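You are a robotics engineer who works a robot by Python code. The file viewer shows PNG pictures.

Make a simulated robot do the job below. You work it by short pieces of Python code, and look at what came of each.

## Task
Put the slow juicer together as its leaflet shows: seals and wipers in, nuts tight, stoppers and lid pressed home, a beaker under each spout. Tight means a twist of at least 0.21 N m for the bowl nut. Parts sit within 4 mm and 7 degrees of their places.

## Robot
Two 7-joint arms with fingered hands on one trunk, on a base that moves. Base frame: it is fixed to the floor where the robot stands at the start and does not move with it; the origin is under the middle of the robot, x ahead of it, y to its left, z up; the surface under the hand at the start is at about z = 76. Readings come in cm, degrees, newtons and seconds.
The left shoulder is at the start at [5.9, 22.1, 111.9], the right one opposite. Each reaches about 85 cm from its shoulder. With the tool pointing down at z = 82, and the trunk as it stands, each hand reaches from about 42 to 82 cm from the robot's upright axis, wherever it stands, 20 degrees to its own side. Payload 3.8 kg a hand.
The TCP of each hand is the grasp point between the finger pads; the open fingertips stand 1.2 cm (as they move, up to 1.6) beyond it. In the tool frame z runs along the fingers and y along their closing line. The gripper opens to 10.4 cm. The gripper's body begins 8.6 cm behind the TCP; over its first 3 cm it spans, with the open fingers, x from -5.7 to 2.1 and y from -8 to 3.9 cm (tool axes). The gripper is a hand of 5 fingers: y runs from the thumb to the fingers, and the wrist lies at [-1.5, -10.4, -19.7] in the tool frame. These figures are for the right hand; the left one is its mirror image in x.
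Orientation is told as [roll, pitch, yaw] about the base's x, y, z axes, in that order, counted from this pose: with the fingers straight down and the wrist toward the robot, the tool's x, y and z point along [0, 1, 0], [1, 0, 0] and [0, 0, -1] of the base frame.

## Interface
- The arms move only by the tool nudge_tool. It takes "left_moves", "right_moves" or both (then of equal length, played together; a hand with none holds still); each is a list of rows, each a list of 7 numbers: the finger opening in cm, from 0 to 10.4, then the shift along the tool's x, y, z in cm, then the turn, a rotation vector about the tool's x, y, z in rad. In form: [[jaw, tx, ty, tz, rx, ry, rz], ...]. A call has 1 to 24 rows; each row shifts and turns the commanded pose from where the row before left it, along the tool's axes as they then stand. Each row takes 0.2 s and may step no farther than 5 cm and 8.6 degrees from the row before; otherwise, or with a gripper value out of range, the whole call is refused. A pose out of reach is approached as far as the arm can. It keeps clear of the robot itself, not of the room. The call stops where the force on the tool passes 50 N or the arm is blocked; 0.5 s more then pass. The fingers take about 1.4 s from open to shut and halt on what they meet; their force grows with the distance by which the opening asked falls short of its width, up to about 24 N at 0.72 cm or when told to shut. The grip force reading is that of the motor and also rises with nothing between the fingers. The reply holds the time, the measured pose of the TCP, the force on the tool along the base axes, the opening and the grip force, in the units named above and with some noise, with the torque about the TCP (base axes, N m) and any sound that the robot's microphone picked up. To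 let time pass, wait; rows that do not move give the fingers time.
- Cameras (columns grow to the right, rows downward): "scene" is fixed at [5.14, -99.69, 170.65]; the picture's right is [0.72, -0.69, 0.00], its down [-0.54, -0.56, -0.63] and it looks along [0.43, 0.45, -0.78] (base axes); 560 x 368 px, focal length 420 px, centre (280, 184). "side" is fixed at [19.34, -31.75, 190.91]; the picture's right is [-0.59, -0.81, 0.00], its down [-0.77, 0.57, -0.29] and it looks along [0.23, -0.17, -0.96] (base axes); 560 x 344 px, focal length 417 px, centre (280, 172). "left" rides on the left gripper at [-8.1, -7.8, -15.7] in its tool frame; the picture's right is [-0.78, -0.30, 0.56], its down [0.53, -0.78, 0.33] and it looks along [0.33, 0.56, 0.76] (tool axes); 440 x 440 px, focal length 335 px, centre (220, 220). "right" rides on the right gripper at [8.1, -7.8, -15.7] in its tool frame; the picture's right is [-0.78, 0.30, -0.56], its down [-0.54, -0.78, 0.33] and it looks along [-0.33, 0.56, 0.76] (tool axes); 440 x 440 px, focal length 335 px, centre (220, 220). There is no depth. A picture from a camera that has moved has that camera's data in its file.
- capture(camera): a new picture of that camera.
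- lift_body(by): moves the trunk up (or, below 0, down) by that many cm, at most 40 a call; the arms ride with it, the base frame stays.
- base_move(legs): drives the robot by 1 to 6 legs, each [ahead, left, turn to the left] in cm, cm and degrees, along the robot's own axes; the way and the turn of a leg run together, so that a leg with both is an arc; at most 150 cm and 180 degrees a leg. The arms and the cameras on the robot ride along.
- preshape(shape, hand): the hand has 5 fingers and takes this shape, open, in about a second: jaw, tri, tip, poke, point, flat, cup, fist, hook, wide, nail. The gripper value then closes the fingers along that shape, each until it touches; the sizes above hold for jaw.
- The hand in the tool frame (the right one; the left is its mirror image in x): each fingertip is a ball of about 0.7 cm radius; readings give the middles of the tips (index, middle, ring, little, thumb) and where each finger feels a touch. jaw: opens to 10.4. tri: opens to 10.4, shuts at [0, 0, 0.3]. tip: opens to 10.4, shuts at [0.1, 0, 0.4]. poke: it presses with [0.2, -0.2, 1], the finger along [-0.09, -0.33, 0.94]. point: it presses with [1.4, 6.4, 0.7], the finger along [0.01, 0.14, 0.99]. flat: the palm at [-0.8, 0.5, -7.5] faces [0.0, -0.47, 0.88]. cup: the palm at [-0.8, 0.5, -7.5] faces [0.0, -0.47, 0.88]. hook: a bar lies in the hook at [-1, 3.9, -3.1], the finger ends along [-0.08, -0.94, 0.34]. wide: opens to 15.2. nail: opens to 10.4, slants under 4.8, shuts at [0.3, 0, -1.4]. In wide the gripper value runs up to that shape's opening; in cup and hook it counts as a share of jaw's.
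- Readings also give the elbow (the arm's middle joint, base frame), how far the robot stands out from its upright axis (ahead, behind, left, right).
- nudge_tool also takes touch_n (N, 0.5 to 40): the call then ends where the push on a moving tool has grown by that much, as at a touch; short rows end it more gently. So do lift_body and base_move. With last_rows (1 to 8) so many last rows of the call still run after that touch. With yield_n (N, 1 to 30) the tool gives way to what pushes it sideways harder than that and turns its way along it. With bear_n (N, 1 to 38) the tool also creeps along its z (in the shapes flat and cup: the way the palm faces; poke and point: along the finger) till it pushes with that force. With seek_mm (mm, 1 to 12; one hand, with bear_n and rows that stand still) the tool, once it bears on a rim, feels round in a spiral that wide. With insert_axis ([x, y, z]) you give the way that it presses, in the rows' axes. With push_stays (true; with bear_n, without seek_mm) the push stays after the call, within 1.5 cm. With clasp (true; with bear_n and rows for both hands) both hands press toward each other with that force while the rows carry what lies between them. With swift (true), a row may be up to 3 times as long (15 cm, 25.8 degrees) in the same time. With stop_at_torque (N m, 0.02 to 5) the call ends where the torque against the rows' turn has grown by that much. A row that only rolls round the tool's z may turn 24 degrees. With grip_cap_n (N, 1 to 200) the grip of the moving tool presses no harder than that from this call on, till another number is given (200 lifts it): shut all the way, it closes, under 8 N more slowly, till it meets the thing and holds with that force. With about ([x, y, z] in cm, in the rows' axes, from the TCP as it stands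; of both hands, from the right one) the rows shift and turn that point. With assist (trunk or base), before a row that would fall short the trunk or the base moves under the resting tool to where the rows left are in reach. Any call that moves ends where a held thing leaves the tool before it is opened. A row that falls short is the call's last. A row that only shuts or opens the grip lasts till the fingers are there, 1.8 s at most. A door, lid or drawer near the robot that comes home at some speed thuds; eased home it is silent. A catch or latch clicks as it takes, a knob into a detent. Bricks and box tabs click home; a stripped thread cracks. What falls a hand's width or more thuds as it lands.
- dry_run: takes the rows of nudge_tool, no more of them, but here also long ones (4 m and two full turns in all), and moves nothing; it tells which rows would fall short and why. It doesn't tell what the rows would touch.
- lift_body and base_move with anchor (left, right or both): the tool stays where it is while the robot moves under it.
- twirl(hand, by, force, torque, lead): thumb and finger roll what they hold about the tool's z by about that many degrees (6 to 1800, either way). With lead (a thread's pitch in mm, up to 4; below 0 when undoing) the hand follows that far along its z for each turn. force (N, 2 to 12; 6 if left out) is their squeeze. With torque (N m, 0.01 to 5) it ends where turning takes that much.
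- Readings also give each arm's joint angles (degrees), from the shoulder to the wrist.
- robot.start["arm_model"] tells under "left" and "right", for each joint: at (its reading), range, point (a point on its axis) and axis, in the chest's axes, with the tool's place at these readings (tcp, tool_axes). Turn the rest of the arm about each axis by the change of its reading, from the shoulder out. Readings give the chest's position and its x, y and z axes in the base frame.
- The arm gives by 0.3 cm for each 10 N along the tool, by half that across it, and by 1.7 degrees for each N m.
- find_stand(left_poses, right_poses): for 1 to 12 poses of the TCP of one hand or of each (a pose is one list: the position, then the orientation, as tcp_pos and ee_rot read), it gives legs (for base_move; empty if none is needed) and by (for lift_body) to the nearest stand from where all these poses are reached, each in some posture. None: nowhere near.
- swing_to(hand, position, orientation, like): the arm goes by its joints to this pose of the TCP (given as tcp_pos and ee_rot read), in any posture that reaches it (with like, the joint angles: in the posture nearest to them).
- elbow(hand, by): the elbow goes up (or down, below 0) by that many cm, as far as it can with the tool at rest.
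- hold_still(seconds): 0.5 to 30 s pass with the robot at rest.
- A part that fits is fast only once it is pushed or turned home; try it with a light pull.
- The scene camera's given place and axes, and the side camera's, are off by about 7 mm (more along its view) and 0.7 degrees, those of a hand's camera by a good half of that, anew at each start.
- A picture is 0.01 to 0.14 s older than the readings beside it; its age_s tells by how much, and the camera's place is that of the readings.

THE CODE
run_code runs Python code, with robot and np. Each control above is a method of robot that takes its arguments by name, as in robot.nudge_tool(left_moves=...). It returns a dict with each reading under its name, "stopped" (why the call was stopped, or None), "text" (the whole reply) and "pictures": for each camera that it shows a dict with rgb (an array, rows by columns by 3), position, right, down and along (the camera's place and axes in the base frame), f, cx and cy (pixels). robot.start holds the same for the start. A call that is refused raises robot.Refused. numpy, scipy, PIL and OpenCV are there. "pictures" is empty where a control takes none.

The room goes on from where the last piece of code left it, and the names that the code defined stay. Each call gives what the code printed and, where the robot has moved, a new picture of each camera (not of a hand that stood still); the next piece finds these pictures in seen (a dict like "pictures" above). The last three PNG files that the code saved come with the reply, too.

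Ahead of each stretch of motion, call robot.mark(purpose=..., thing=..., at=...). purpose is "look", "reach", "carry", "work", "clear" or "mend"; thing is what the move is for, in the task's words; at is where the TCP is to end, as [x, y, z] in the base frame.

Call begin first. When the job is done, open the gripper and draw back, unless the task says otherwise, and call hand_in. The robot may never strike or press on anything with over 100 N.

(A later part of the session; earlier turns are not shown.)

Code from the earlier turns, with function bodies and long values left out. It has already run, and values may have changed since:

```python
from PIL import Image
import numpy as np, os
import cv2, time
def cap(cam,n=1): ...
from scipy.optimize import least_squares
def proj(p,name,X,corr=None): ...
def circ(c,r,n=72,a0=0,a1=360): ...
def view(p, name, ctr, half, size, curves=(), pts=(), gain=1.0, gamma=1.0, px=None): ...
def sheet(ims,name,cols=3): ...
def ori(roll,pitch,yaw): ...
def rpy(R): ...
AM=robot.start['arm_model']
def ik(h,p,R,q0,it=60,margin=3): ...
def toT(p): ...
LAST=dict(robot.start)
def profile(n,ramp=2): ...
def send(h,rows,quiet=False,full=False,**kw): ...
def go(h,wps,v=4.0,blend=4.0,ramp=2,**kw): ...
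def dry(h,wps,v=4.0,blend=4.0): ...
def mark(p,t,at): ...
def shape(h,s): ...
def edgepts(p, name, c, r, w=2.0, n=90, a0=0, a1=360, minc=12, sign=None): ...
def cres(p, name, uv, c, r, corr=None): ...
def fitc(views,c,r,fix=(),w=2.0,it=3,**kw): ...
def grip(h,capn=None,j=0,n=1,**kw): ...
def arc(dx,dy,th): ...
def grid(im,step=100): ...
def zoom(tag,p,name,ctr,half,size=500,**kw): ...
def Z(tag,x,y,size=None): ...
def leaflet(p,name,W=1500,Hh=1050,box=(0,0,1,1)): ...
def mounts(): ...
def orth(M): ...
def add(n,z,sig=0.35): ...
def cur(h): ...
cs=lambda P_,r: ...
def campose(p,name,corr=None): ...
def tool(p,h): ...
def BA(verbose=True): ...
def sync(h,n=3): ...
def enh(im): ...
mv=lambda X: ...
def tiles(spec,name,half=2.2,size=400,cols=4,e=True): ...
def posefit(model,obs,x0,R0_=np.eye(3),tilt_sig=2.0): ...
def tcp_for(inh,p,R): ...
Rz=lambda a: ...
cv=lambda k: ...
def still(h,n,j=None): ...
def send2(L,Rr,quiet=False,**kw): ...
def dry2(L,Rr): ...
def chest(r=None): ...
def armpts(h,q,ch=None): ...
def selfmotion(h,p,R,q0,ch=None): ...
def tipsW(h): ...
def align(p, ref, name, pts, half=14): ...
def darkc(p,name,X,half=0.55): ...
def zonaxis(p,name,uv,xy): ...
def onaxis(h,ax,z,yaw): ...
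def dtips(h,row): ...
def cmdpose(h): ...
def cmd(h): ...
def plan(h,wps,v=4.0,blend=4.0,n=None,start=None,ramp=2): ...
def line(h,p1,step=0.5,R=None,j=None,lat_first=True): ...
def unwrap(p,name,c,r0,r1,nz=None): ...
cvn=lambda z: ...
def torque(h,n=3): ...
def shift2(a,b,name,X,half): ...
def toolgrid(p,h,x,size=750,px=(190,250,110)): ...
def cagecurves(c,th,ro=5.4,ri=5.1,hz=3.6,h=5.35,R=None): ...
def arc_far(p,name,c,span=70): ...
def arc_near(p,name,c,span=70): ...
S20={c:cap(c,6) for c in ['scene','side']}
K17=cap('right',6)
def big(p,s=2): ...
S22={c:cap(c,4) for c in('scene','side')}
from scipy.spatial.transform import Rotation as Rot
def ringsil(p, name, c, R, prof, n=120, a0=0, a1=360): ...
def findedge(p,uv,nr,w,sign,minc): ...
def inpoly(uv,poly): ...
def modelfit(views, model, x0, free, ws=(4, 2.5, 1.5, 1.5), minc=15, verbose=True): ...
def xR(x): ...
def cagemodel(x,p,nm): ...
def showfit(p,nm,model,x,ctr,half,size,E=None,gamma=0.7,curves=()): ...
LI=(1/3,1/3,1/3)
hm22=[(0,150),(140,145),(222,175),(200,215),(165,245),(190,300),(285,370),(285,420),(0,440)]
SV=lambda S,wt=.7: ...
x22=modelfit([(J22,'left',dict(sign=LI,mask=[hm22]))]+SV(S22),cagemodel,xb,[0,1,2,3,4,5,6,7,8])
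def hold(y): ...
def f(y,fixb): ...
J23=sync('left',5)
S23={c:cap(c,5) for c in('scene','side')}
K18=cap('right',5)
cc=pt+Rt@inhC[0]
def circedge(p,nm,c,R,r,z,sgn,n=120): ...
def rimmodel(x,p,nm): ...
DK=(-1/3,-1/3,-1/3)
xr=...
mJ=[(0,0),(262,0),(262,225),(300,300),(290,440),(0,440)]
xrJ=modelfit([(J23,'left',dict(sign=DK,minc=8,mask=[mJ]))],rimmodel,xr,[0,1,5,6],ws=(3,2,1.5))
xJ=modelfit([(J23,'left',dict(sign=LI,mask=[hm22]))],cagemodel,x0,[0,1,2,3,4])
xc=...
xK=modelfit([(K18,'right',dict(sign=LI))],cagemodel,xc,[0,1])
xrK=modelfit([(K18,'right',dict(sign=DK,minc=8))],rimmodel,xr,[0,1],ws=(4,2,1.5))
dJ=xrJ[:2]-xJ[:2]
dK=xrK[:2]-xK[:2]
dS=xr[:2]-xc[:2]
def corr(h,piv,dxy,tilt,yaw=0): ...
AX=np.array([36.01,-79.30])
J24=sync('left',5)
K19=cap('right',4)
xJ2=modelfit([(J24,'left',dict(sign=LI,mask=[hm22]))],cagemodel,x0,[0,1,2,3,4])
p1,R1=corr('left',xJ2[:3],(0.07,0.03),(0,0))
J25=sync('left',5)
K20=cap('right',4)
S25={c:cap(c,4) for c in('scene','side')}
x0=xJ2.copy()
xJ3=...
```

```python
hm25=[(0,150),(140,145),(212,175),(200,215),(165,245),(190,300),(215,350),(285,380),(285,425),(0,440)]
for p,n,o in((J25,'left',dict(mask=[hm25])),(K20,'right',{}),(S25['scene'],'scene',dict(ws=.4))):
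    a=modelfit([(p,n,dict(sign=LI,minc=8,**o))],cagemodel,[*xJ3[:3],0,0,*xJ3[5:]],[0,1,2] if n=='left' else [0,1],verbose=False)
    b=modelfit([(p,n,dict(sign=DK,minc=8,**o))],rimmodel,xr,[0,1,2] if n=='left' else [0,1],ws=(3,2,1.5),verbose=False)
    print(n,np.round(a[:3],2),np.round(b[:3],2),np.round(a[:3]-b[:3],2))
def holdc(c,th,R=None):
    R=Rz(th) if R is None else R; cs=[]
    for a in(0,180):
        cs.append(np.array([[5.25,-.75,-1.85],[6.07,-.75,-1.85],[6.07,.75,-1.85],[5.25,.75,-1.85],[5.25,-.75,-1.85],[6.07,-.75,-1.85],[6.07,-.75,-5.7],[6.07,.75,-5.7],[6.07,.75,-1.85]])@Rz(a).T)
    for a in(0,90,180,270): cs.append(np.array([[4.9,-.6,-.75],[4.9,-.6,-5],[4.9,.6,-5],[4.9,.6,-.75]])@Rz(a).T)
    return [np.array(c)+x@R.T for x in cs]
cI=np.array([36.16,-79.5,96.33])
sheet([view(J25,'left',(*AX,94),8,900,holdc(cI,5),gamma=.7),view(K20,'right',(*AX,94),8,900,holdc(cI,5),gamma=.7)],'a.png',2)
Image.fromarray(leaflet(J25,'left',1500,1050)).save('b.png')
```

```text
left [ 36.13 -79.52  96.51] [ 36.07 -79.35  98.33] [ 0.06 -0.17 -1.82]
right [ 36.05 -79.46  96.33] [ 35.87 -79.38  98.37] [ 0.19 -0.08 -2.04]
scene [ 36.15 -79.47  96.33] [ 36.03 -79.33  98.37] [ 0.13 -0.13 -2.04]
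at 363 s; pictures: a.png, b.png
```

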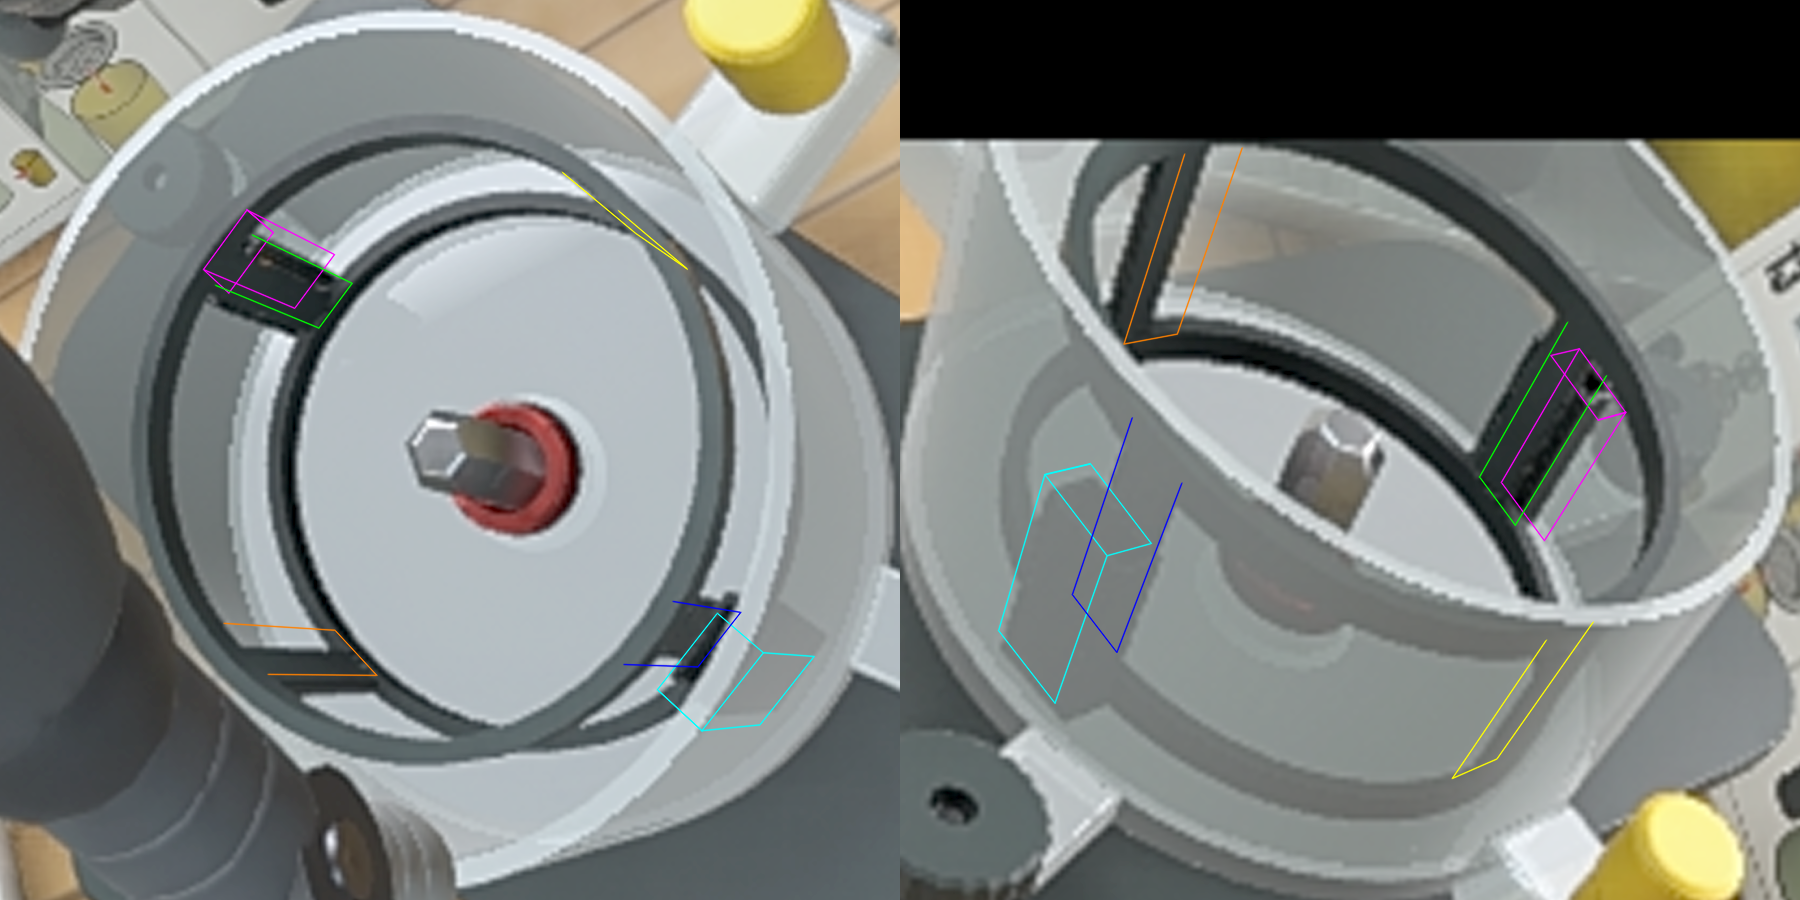

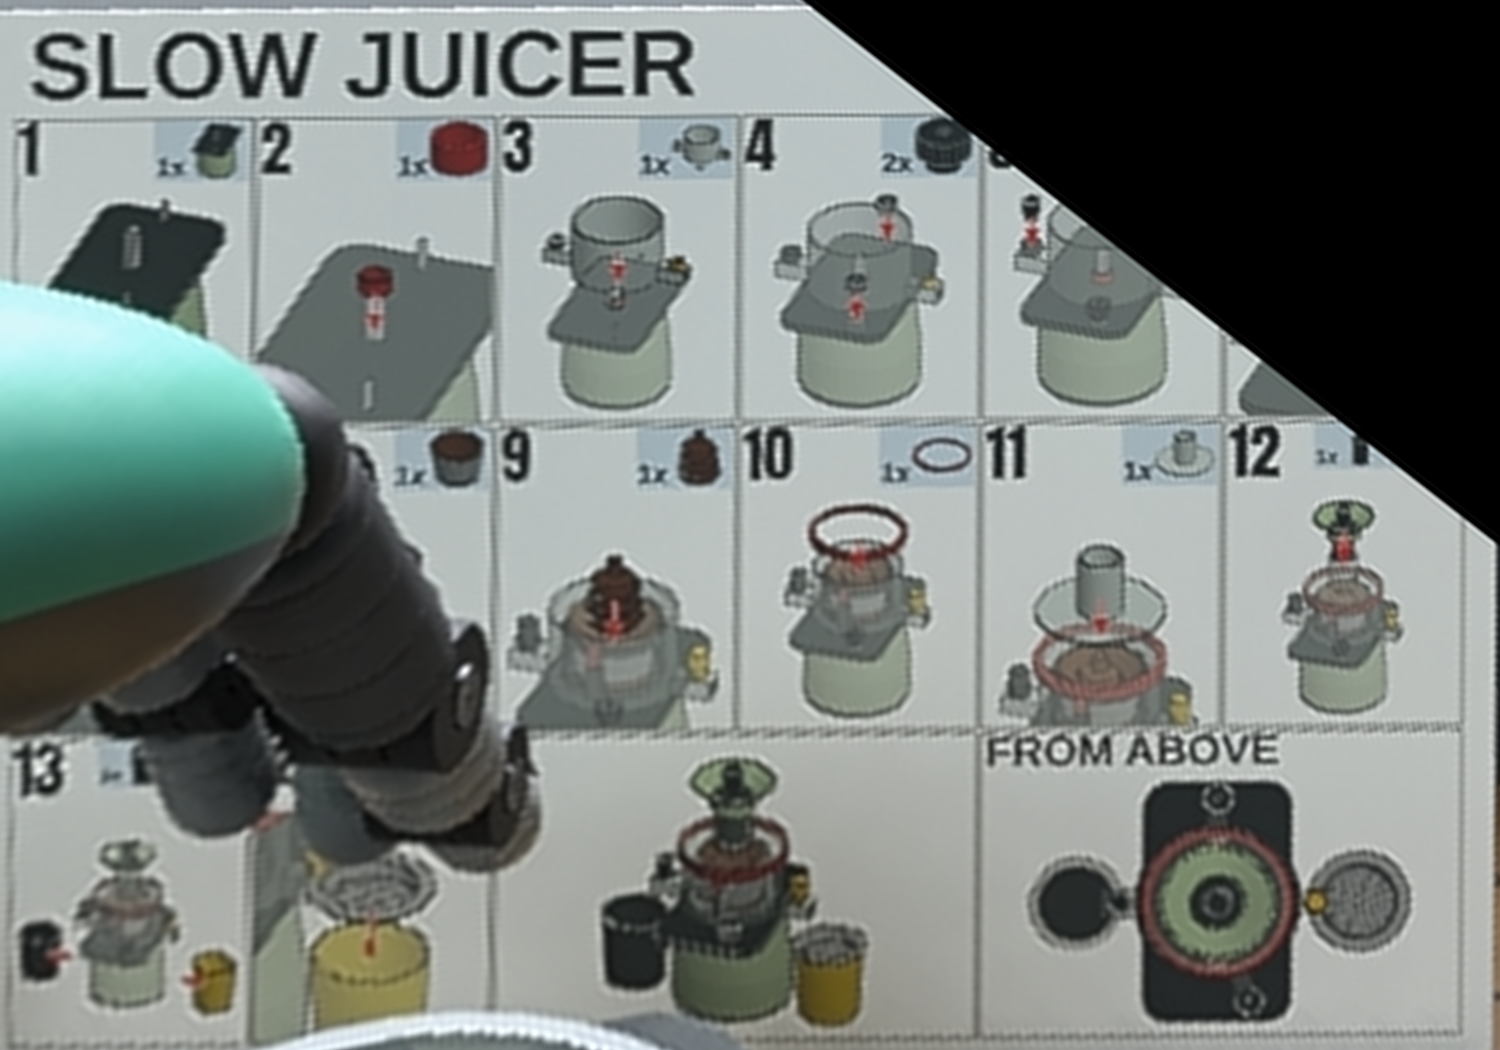

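```python
def segedge(p,nm,A,B,out,n=15):
    X=np.linspace(A,B,n); uv=proj(p,nm,X); t=uv[-1]-uv[0]; nr=np.array([t[1],-t[0]]); nr=nr/np.linalg.norm(nr)
    nr=nr*np.sign(nr@(proj(p,nm,X[0]+0.1*np.array(out))-uv[0])); return uv,np.tile(nr,(n,1))
def boxsil(p,nm,c,R,prof,z0,z1,n=15):
    # vertical prism with corner list prof (x,y): two silhouette edges
    E=[(c+R@np.array([x,y,z0]),c+R@np.array([x,y,z1])) for x,y in prof]
    uv=np.array([proj(p,nm,np.linspace(a,b,n)) for a,b in E]); t=(uv[:,-1]-uv[:,0]).mean(0); nr=np.array([t[1],-t[0]]); nr/=np.linalg.norm(nr)
    s=(uv@nr).mean(1); return np.concatenate([uv[s.argmax()],uv[s.argmin()]]),np.concatenate([np.tile(nr,(n,1)),np.tile(-nr,(n,1))])
def cagefull(x,p,nm):
    a=cagemodel(x,p,nm); U=[a[0]];N=[a[1]]
    for k in(0,90,180,270):
        R=xR(x)@Rz(x[9]+k); w=x[10]
        prof=[(4.9,-w),(4.9,w),(5.2,-w),(5.2,w)]
        if k%180==0: prof+=[(5.25,-.75),(5.25,.75),(6.07,-.75),(6.07,.75)]
        b=boxsil(p,nm,x[:3],R,prof,-2.1 if k%180==0 else -1,-4.8,25); U.append(b[0]);N.append(b[1])
    return np.concatenate(U),np.concatenate(N)
res={}
for p,n,o in((J25,'left',dict(mask=[hm25])),(K20,'right',{}),(S25['scene'],'scene',dict(ws=.4))):
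    res[n]=modelfit([(p,n,dict(sign=LI,minc=8,**o))],cagefull,[36.14,-79.48,96.4,0,0,*xJ3[5:],10,0.6],[0,1,9,10] if n!='scene' else [0,1,9])
def platemodel(x,p,nm):
    R=Rz(x[3]); c=np.array([x[0],x[1],x[2]]); U=[];N=[]
    for s in(1,-1):
        for lo,hi in((-9.5,-4),(4,9.5)):
            a=segedge(p,nm,c+R@[lo,s*x[4],0],c+R@[hi,s*x[4],0],R@[0,s,0]); U.append(a[0]);N.append(a[1])
        a=segedge(p,nm,c+R@[s*x[5],-4.5,0],c+R@[s*x[5],4.5,0],R@[s,0,0],25); U.append(a[0]);N.append(a[1])
    return np.concatenate(U),np.concatenate(N)
xp=modelfit([(S[c],c,dict(sign=LI,ws=.6,minc=8)) for S in(S20,S22) for c in('scene','side')],platemodel,[*AX,89.85,5,7.5,12],[0,1,3,4,5],ws=(8,5,3,2,2))
sheet([showfit(J25,'left',cagefull,res['left'],(*AX,94),8,800),showfit(K20,'right',cagefull,res['right'],(*AX,94),8,800),showfit(S20['scene'],'scene',platemodel,xp,(*AX,90),16,800),showfit(S20['side'],'side',platemodel,xp,(*AX,90),16,800)],'a.png',2)
```

```text
[ 36.16 -79.5   96.4    0.     0.     5.22   4.88   0.76   5.72   8.76   0.44] n 565 med 0.37
[ 36.   -79.51  96.4    0.     0.     5.22   4.88   0.76   5.72   8.86   0.44] n 469 med 0.25
[ 36.12 -79.48  96.4    0.     0.     5.22   4.88   0.76   5.72   8.42   0.6 ] n 462 med 0.13
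[ 35.83 -79.08  89.85   5.13   7.24  11.65] n 354 med 0.21
at 363 s; pictures: a.png
```

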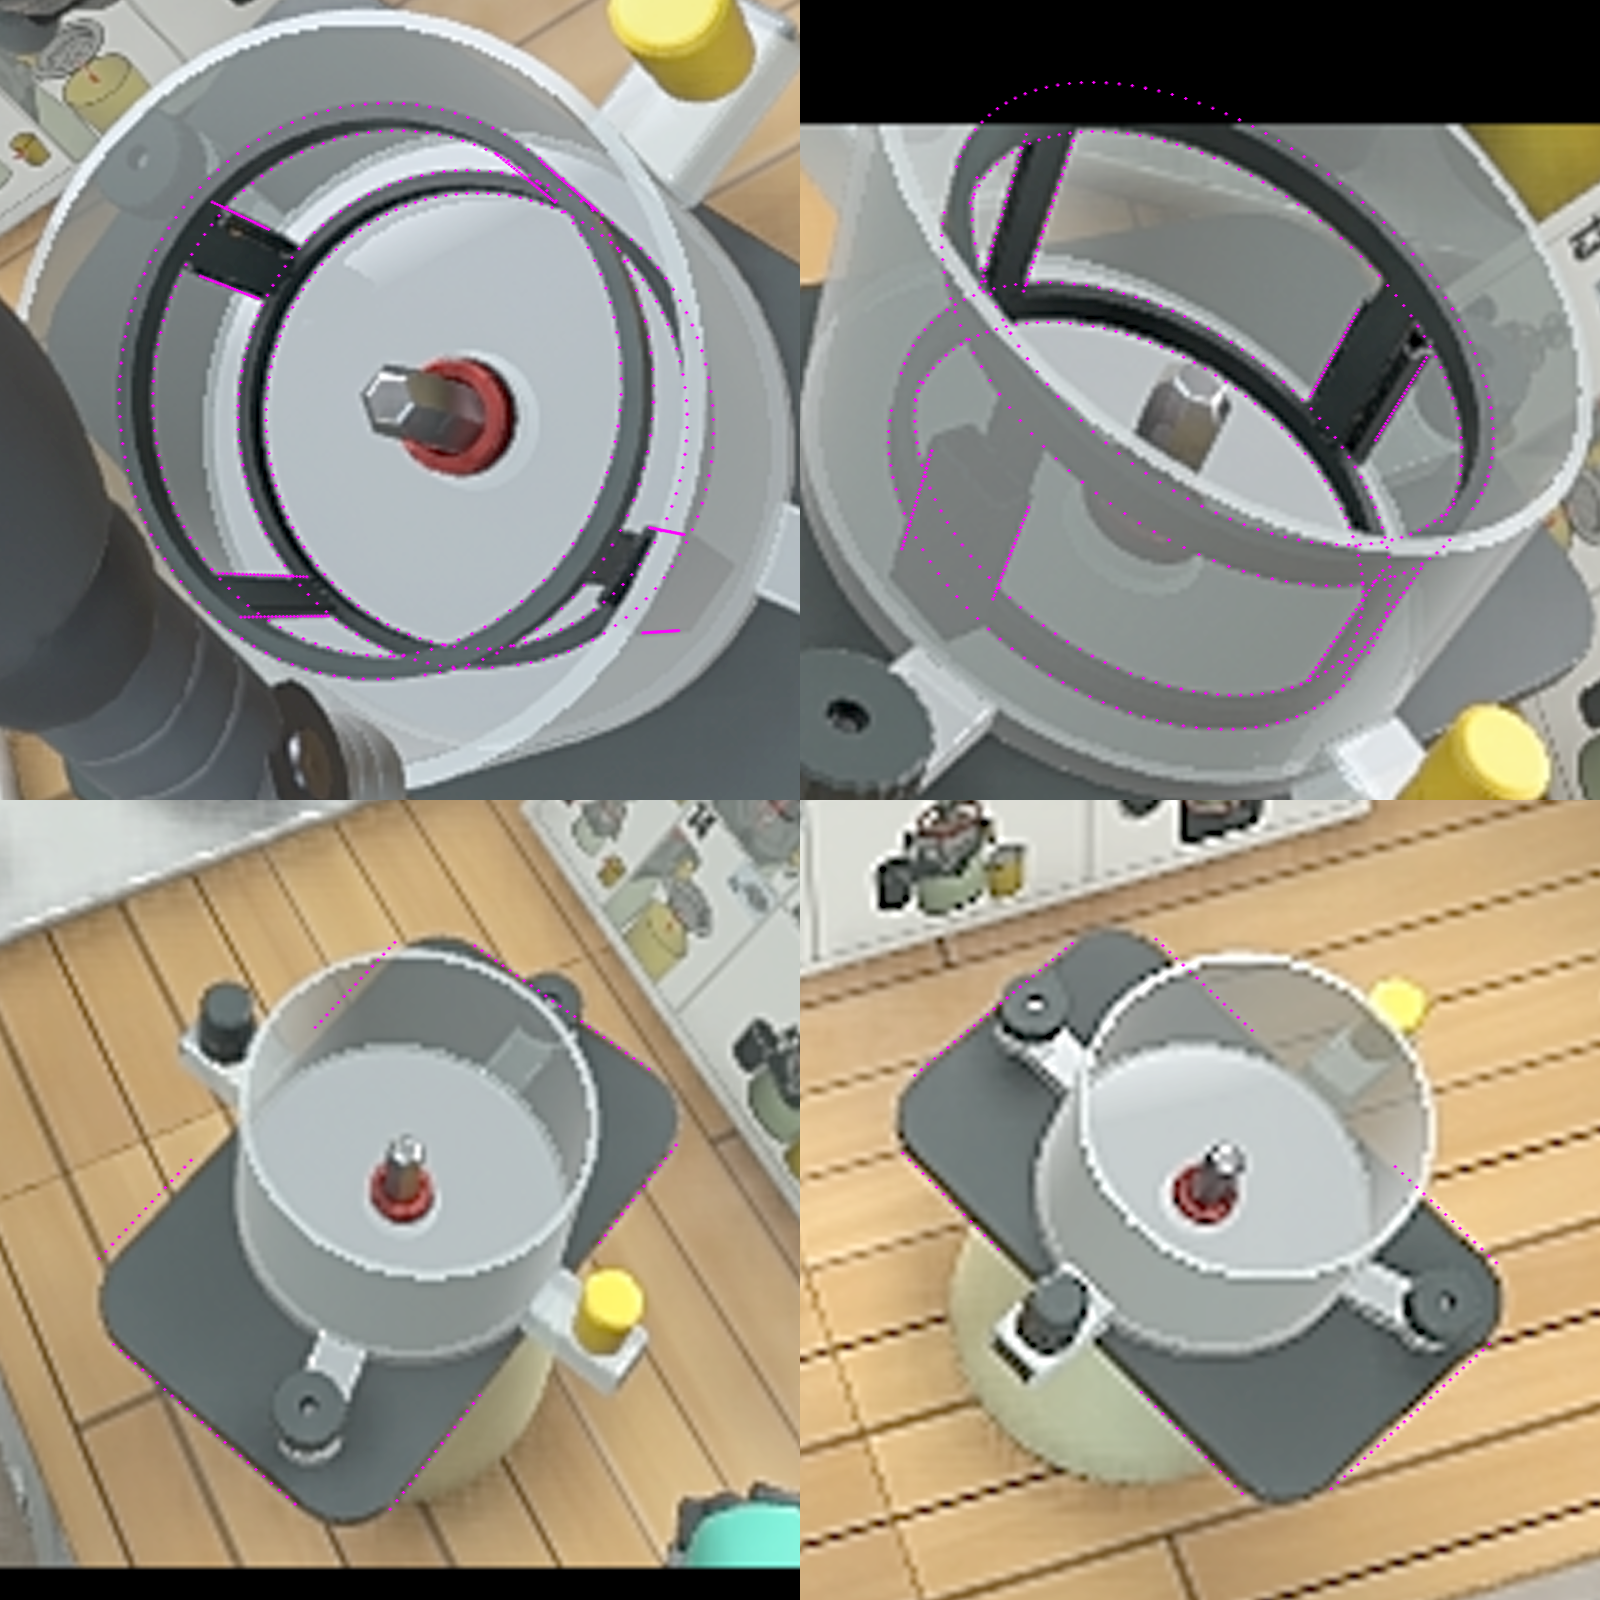

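```python
W1=np.array([40.2,-43.29,82.66]); W2=np.array([38.5,-48.0,82.73])
def wipc(top,th=-20,L=6.2,w=.55,t=.2,R=None):
    R=Rz(th) if R is None else R
    r=np.array([[t,-w,0],[t,w,0],[-t,w,0],[-t,-w,0],[t,-w,0]])
    return [top+r@R.T,top+(r-[0,0,L])@R.T]
cands=[]
for nm_,v in list(globals().items()):
    if isinstance(v,dict) and 'rgb' in v and nm_[0] in 'IJK' and nm_[1:].isdigit():
        for cam in(['left'] if nm_[0] in'J' else ['right'] if nm_[0]=='K' else ['left']):
            try:
                uv=proj(v,cam,W2-[0,0,3]); t,R=campose(v,cam); d=(W2-t)@R[:,2]
                if d>0 and uv.min()>15 and uv.max()<425: cands.append((round(d,1),nm_,cam,np.round(uv)))
            except Exception as e: pass
cands.sort(key=lambda a:a[0]); print(cands)
ims=[view(globals()[n],c,W2-[0,0,3],5,500,gamma=.8) for d,n,c,u in cands[:6]]
ims+=[view(S25[c],c,(W1+W2)/2-[0,0,3],7,500,wipc(W1)+wipc(W2)) for c in('scene','side')]
sheet(ims,'a.png',4)
```

```text
[(np.float64(9.4), 'J10', 'left', array([424., 352.])), (np.float64(14.7), 'K2', 'right', array([184., 253.])), (np.float64(14.7), 'K3', 'right', array([184., 254.])), (np.float64(21.8), 'K1', 'right', array([127., 288.])), (np.float64(36.4), 'J13', 'left', array([152., 358.])), (np.float64(39.0), 'J12', 'left', array([147., 342.])), (np.float64(39.2), 'J14', 'left', array([187., 351.])), (np.float64(40.9), 'J11', 'left', array([158., 343.]))]
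at 363 s; pictures: a.png
```

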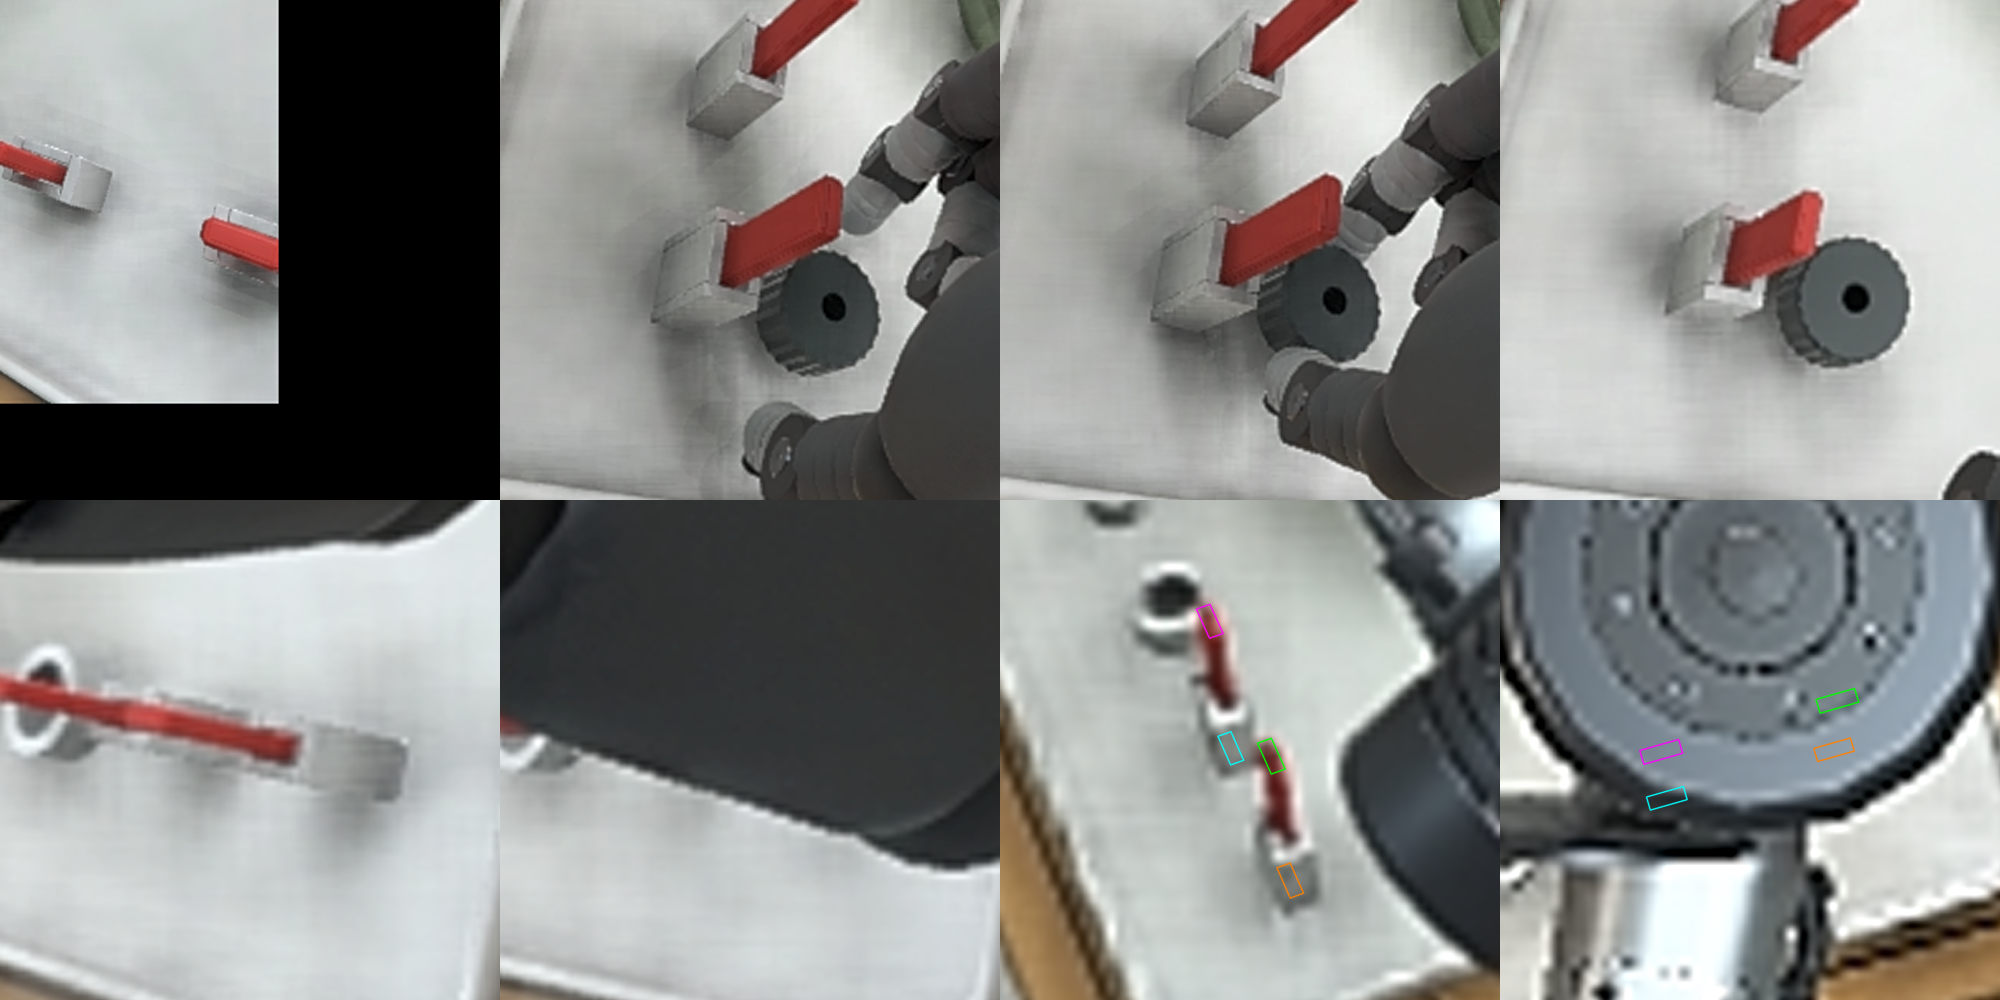

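```python
print(AM['right']['range'])
ST=np.array([64.9,-42.4,83.0])
Lw=[((40,-74,105),-22,11.6),((57,-52,100),-40,11.6),((64.9,-42.4,90),-45,11.6)]
Rw=[((30,-82,104),10,3),((37,-58,100),-12,3),((38.5,-48,88),-20,3),((38.5,-48,82.6),-20,3)]
Lr=plan('left',Lw,n=14); dry2(Lr,still('right',1))
Rr=plan('right',Rw,n=22); poses=plan.poses
d=robot.dry_run(right_moves=Rr); print(d['text'])
def track(h,poses,q=None):
    c,Rc=chest(); q=np.array(LAST[h+'_joint angles']) if q is None else q; out=[]
    for p,R in poses:
        q,e,pt=ik(h,Rc.T@(p-c),Rc.T@R,q); out.append((p,q,e,c+pt@Rc.T))
    return out
for p,q,e,pt in track('right',poses)[::3]: print(np.round(p,1),np.round(q),round(e,2),np.round(pt[3],1))
```

```text
[[-66.0, 170.0], [-23.0, 147.0], [-147.0, 147.0], [2.0, 144.0], [-164.0, 164.0], [-115.0, 115.0], [-172.0, 172.0]]
14 ['every row is in reach']
right hand would fall short: row 8, 9, 10, 11, 12, 13, 14, 15, 16, 17, 18 (row 8: the arm would meet the other arm; short by 0.5 cm and 0.0 degrees; another posture of the arm reaches the last pose; with assist the robot looks for a place from which the rows are in reach)
right fingertips at the last pose, as now bent (base frame): [[41.3, -48.2, 82.2], [40.7, -49.8, 82.2], [37.0, -50.1, 88.1], [36.5, -51.1, 88.8], [35.9, -47.0, 82.3]]
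[ 26.2 -98.4 102.1] [ 73.  86. -44.  92. 115. -83. -43.] 0.0 [-10.7 -91.7 111. ]
[ 28.1 -90.1 103. ] [ 72.  89. -41. 111. 109. -74. -20.] 0.0 [-12.1 -91.3 111.8]
[ 30.4 -80.7 103.7] [ 78.  82. -43. 126.  95. -75.  12.] 0.0 [ -8.9 -92.1 110.7]
[ 33.1 -71.5 102.2] [ 98.  68. -65. 135.  81. -79.  42.] 0.0 [ -1.7 -92.6 111.7]
[ 35.8 -62.2 100.7] [114.  48. -84. 134.  73. -83.  72.] 0.0 [  7.9 -90.  116.5]
[ 37.5 -54.6  95.9] [117.  28. -94. 129.  67. -85.  94.] 0.0 [ 16.  -84.3 118.7]
[ 38.4 -48.6  88.4] [ 110.   12. -102.  122.   57.  -88.  109.] 0.0 [ 21.9 -78.1 115.3]
[ 38.5 -48.   82.6] [  97.   11. -103.  119.   45.  -91.  108.] 0.0 [ 22.4 -77.7 108.5]
at 363 s; pictures: scene, side
```

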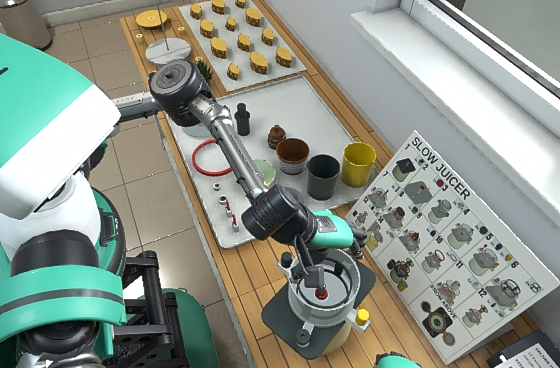

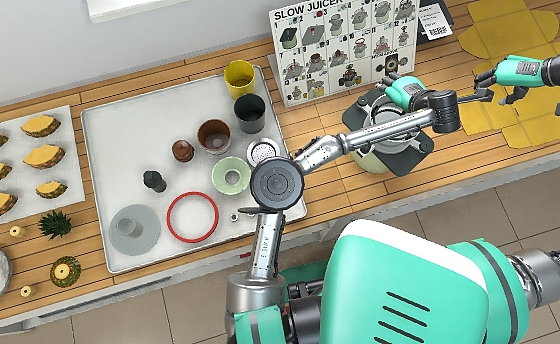

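```python
mark('reach','red wiper',(38.5,-48,82.6))
shape('right','tip')
Lr=plan('left',Lw,n=13)
Rw=[((30,-82,104),10,5),((37,-58,100),-12,3),((38.5,-48,91),-20,2.6),((38.5,-48,86.5),-20,2.6)]
Rr=still('right',2)+plan('right',Rw,n=21)
d=dry2(Lr,Rr)
if 'every row' in d['text']:
    r=send2(Lr,Rr)
    K21=sync('right',5); J26=sync('left',5); S26={c:cap(c,4) for c in('scene','side')}
    sheet([view(K21,'right',W2-[0,0,1],5,800,wipc(W2)+wipc(W1),pts=tipsW('right')),view(J26,'left',ST-[0,0,3],9,800,[circ(ST,4.8)])],'a.png',2)
```

```text
tip 9.23 [[0.02, 5.74, 0.29], [-0.96, -0.23, -4.48], [-2.45, -0.73, -5.46], [-3.58, -0.84, -6.13], [-0.02, -5.9, 0.2]]
23 ['every row is in reach']
t 374.7 stopped: None
  left pos [64.82, -42.42, 90.0] rot [-0.2, 0.0, -44.7] F [0.6, -0.8, 0.3] T [-0.03, -0.02, 0.03] open 11.46 grip 0.1
   q [100.3, 62.9, -93.7, 98.8, 78.0, -51.3, 20.1] elbow [39.45, -6.88, 111.64]
  right pos [38.45, -48.11, 86.53] rot [-0.3, 0.1, -20.2] F [-0.3, 0.5, 0.5] T [0.01, 0.01, 0.02] open 2.58 grip 0.1
   q [85.7, 12.5, -90.2, 119.8, 39.7, -100.9, 97.7] elbow [20.91, -77.78, 104.73]
   | left joints allow a turn about the tool's z of: [110.0, -170.0]
   | right joints allow a turn about the tool's z of: [80.0, -250.0]
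at 375 s; pictures: scene, right, left, side, a.png
```

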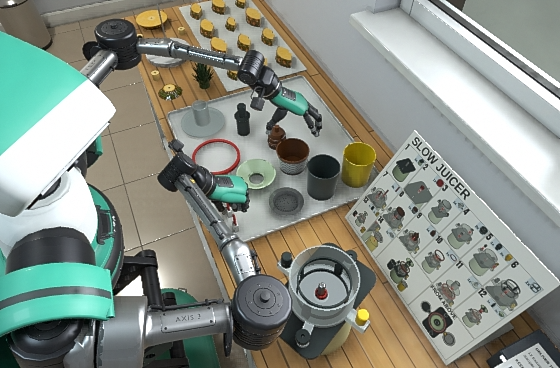

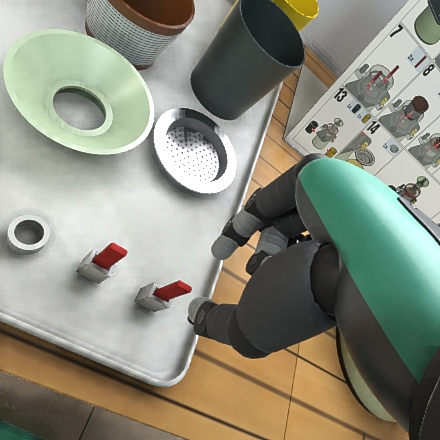

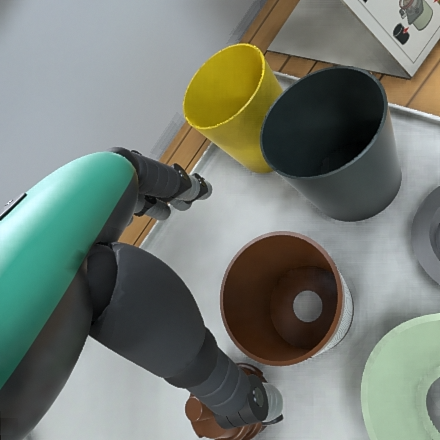

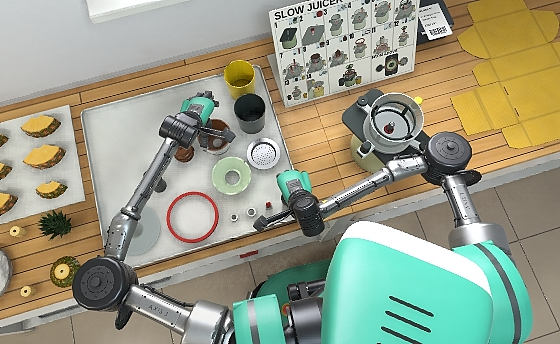

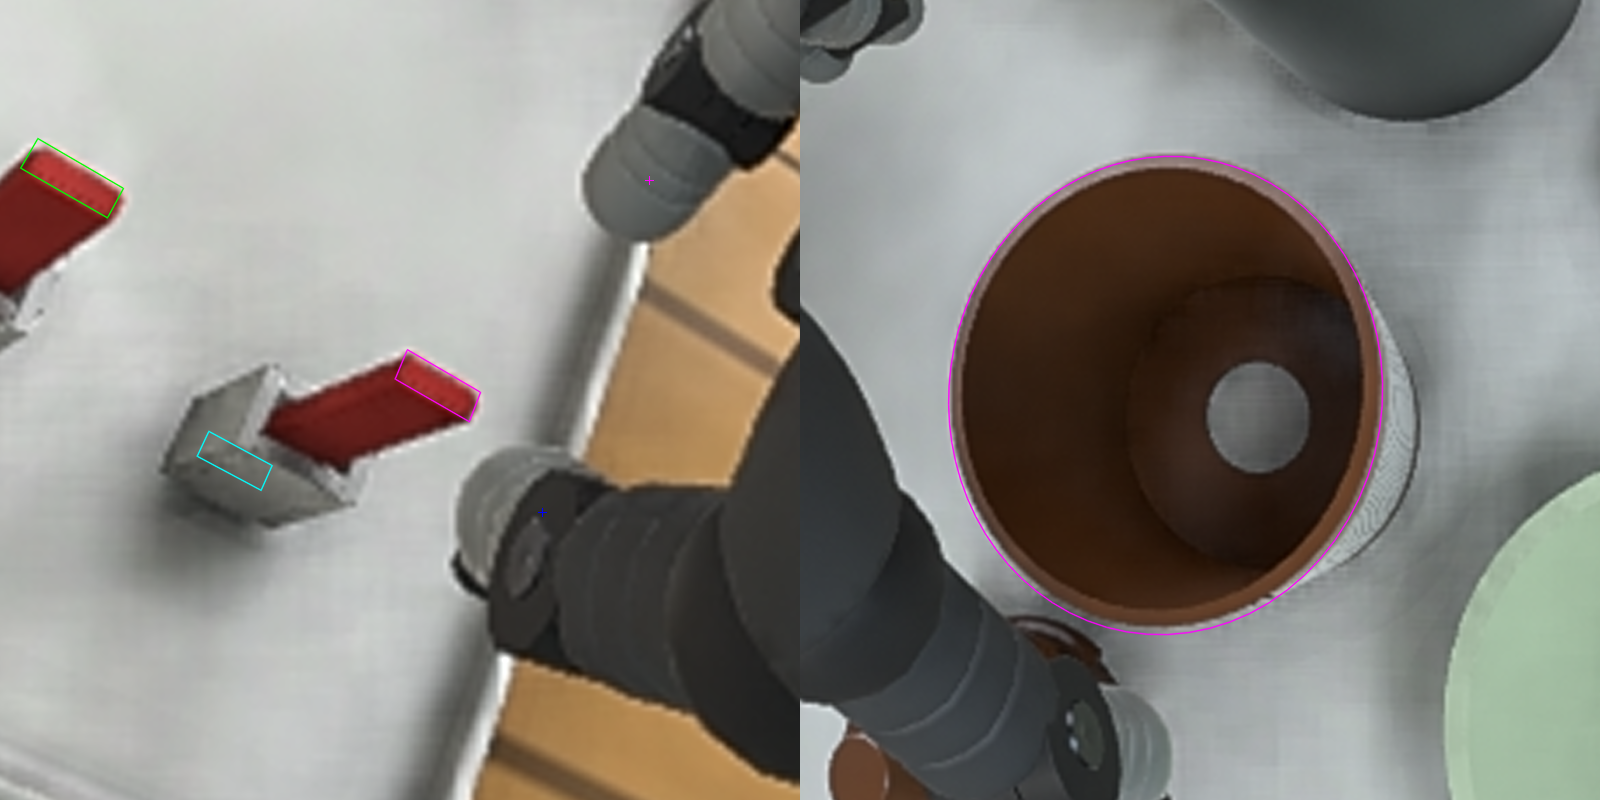

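```python
print(LAST['right_fingertips'],cmd('right')[0],cur('right')[0])
Rw_=ori(0,0,-20); tp=W2+np.array([0,0,-0.45])-Rw_@np.array([0.05,0,0.35]); print(tp)
r=send('right',line('right',tp,1.0,R=Rw_,j=1.8),touch_n=4,full=True)
K22=sync('right',4)
Image.fromarray(view(K22,'right',W2-[0,0,2],4,800,wipc(W2),pts=tipsW('right'))).save('a.png')
print([np.round(Rz(20)@(t-W2),2) for t in tipsW('right')])
```

```text
[[0.05, 2.02, 0.41], [-0.9, -0.41, -4.65], [-2.45, -0.73, -5.46], [-3.6, -0.85, -6.26], [0.0, -2.04, 0.31]] [ 38.55 -48.01  86.5 ] [ 38.44 -48.13  86.49]
[ 38.48 -48.05  82.63]
t 376.6 stopped: None
  right pos [38.28, -48.07, 82.76] rot [-0.3, 0.1, -20.2] F [0.8, -0.1, -0.1] T [-0.03, 0.01, 0.0] open 1.65 grip 0.2
   q [83.1, 12.6, -95.1, 118.1, 35.1, -97.4, 99.4] elbow [20.61, -77.68, 103.32]
   tips [[0.12, 1.47, 0.38], [-0.9, -0.41, -4.65], [-2.45, -0.73, -5.46], [-3.68, -0.86, -6.22], [0.03, -1.68, 0.3]]
   | right joints allow a turn about the tool's z of: [80.0, -250.0]
[array([ 1.31,  0.  , -0.42]), array([-0.55, -0.99,  4.62]), array([-0.88, -2.54,  5.43]), array([-1.01, -3.77,  6.2 ]), array([-1.84, -0.08, -0.33])]
at 377 s; pictures: scene, right, side, a.png
```

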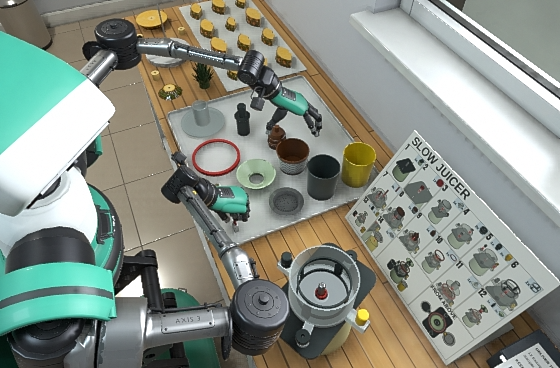

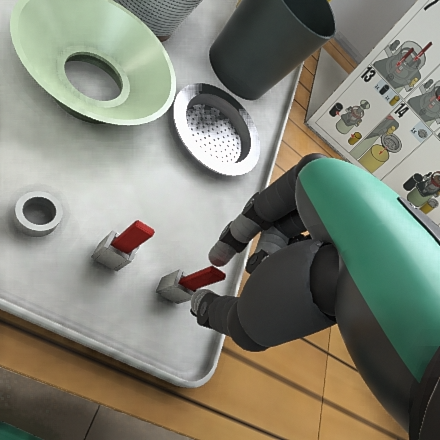

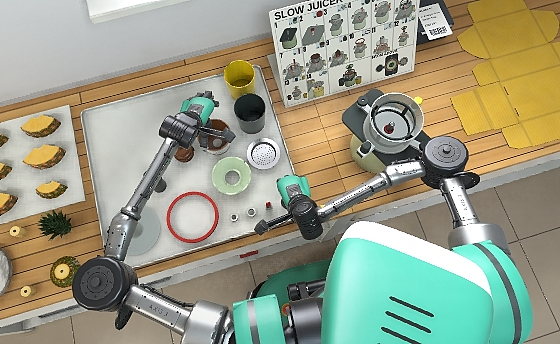

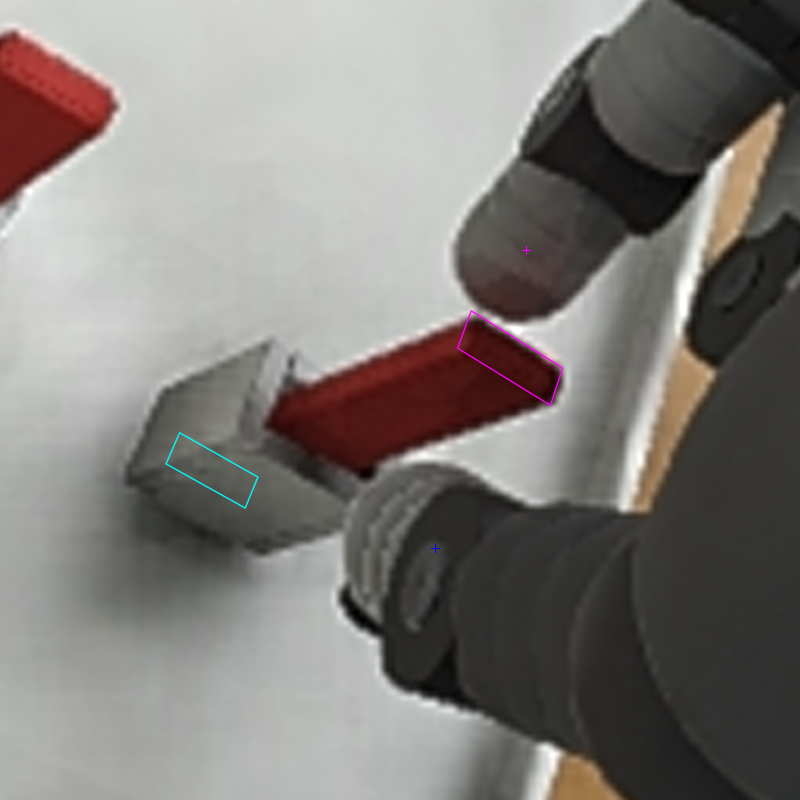

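```python
r=send('right',[[1.3,0.02,0.2,0.08,0,0,0],[0,0,0,0,0,0,0]],grip_cap_n=10,full=True)
K23=sync('right',4)
mark('carry','red wiper',(41.7,-78.6,99.6))
r=send('right',[[0,0,0,-d,0,0,0] for d in(0.4,0.8,1.2,1.2,0.8)],touch_n=6,full=True)
K24=sync('right',5); S27={c:cap(c,4) for c in('scene','side')}
dz=cur('right')[0][2]-tool(K23,'right')[0][2]
sheet([view(K23,'right',W2-[0,0,2],4,700,wipc(W2)),view(K24,'right',W2+[0,0,dz-2],4,700,wipc(W2+[0,0,dz])),view(S27['scene'],'scene',W2+[0,0,dz-2],6,700,wipc(W2+[0,0,dz]))],'a.png',3)
```

```text
t 378.3 stopped: None
  right pos [38.5, -48.23, 82.45] rot [-0.3, 0.1, -20.1] F [0.3, -0.5, 0.0] T [0.0, 0.03, -0.03] open 0.33 grip 9.2
   q [83.0, 12.6, -95.1, 117.6, 35.0, -97.0, 99.1] elbow [20.61, -77.68, 103.32]
   tips [[0.12, 0.51, 0.3], [-0.84, -0.36, -5.21], [-2.48, -0.76, -6.02], [-3.68, -0.85, -6.59], [0.07, -0.82, 0.19]]
   | right_touch: [[0.05, 0.17, 0.34], -, -, -, [-0.01, -0.31, 0.3]]
   | right joints allow a turn about the tool's z of: [80.0, -250.0]
t 380.4 stopped: None
  right pos [38.58, -48.16, 86.84] rot [-0.3, 0.1, -20.1] F [-0.1, 0.7, -0.4] T [0.03, -0.01, 0.02] open 0.37 grip 9.7
   q [85.4, 12.5, -89.4, 119.8, 39.7, -101.4, 97.0] elbow [21.1, -77.85, 104.82]
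   tips [[0.07, 0.74, 0.45], [-0.83, -0.1, -5.81], [-2.46, -0.54, -6.46], [-3.7, -0.65, -7.17], [0.07, -0.82, 0.19]]
   | right_touch: [[0.09, 0.26, 0.29], -, -, -, [0.06, -0.34, 0.23]]
   | right joints allow a turn about the tool's z of: [80.0, -250.0]
at 380 s; pictures: scene, right, side
```

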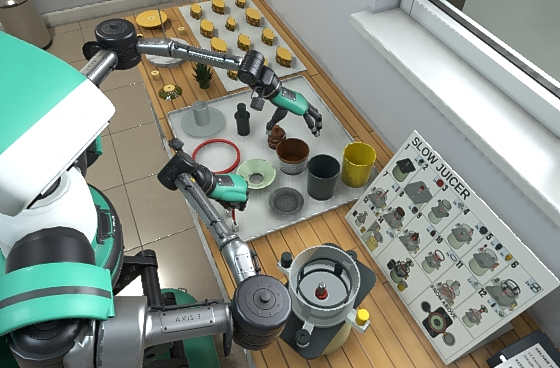

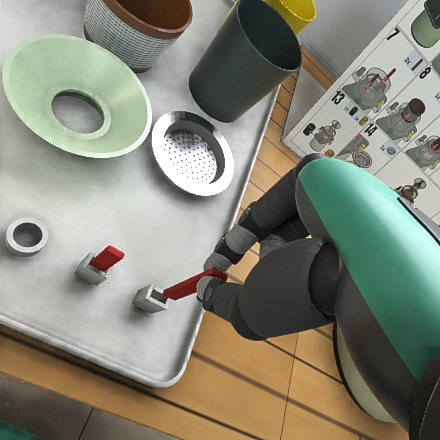

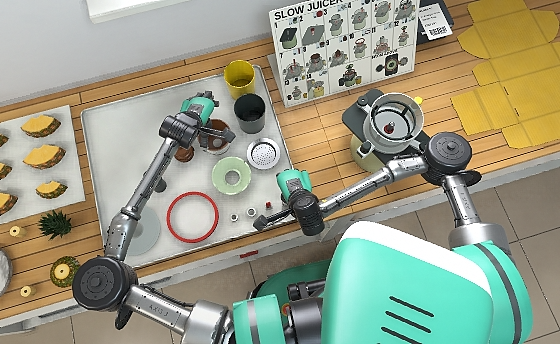

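```python
RED=(-1,0.5,0.5)
def wipmodel(x,p,nm):
    # x: top xyz, tilt x,y, yaw, L, w, t ; silhouette of a chamfered bar
    R=xR(x)@Rz(x[5]); L,w,t=x[6:9]; ch=0.07
    V=np.array([[sx*(t-a),sy*(w-b),z] for sx in(1,-1) for sy in(1,-1) for a,b,z in((0,ch,-ch),(ch,0,-ch),(ch,ch,0),(0,ch,-L+ch),(ch,0,-L+ch),(ch,ch,-L))])
    uv=proj(p,nm,x[:3]+V@R.T)
    if not hasattr(wipmodel,'lock') or wipmodel.lock is None or (id(p)) not in wipmodel.lock:
        idx=cv2.convexHull(uv.astype(np.float32),returnPoints=False)[:,0]
        seg=[(idx[i],idx[(i+1)%len(idx)],max(1,int(np.linalg.norm(uv[idx[i]]-uv[idx[(i+1)%len(idx)]])/1.0))) for i in range(len(idx))]
        if getattr(wipmodel,'lock',None) is not None: wipmodel.lock[id(p)]=seg
    else: seg=wipmodel.lock[id(p)]
    U=[];N=[];c=uv.mean(0)
    for i,j,n in seg:
        s=(np.arange(n)+.5)/n; t_=uv[j]-uv[i]; nr=np.array([t_[1],-t_[0]])/(np.linalg.norm(t_)+1e-9); nr*=np.sign(nr@(uv[i]-c))
        U.append(uv[i]+s[:,None]*t_); N.append(np.tile(nr,(n,1)))
    return np.concatenate(U),np.concatenate(N)
def wipfit(views,x0,free,ws=(4,2,1.5,1.5),prior=None,verbose=True):
    x=np.array(x0,float)
    for w in ws:
        wipmodel.lock={}; E=[]
        for p,nm,o in views:
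            uv,nr=wipmodel(x,p,nm); e,ok=findedge(p,uv,nr,max(1.0,w*o.get('ws',1)),o.get('sign',RED),o.get('minc',12))
            for m in o.get('mask',[]): ok&=~inpoly(uv,m)
            E.append((e,nr,ok))
        def f(y):
            xx=x.copy(); xx[free]=y
            return np.concatenate([o.get('wt',1)*((wipmodel(xx,p,nm)[0]-e)*nr).sum(1)[ok] for (p,nm,o),(e,nr,ok) in zip(views,E)]+([prior(xx)] if prior else []))
        s=least_squares(f,x[free],loss='soft_l1',f_scale=0.3); x[free]=s.x
    wipmodel.lock=None
    if verbose: print(np.round(x,2),'n',len(s.fun),'med',np.round(np.median(np.abs(s.fun)),2),'bottom',np.round(x[:3]+xR(x)@[0,0,-x[6]],2))
    return x
top=W2+[0.05,-0.05,dz]
sheet([view(K23,'right',W2-[0,0,2],3.5,600,wipc(W2)),view(K24,'right',top-[0,0,2],3.5,600,wipc(top)),view(S27['scene'],'scene',top-[0,0,2],6,600,wipc(top))],'b.png',3)
```

```text
at 380 s; pictures: b.png
```

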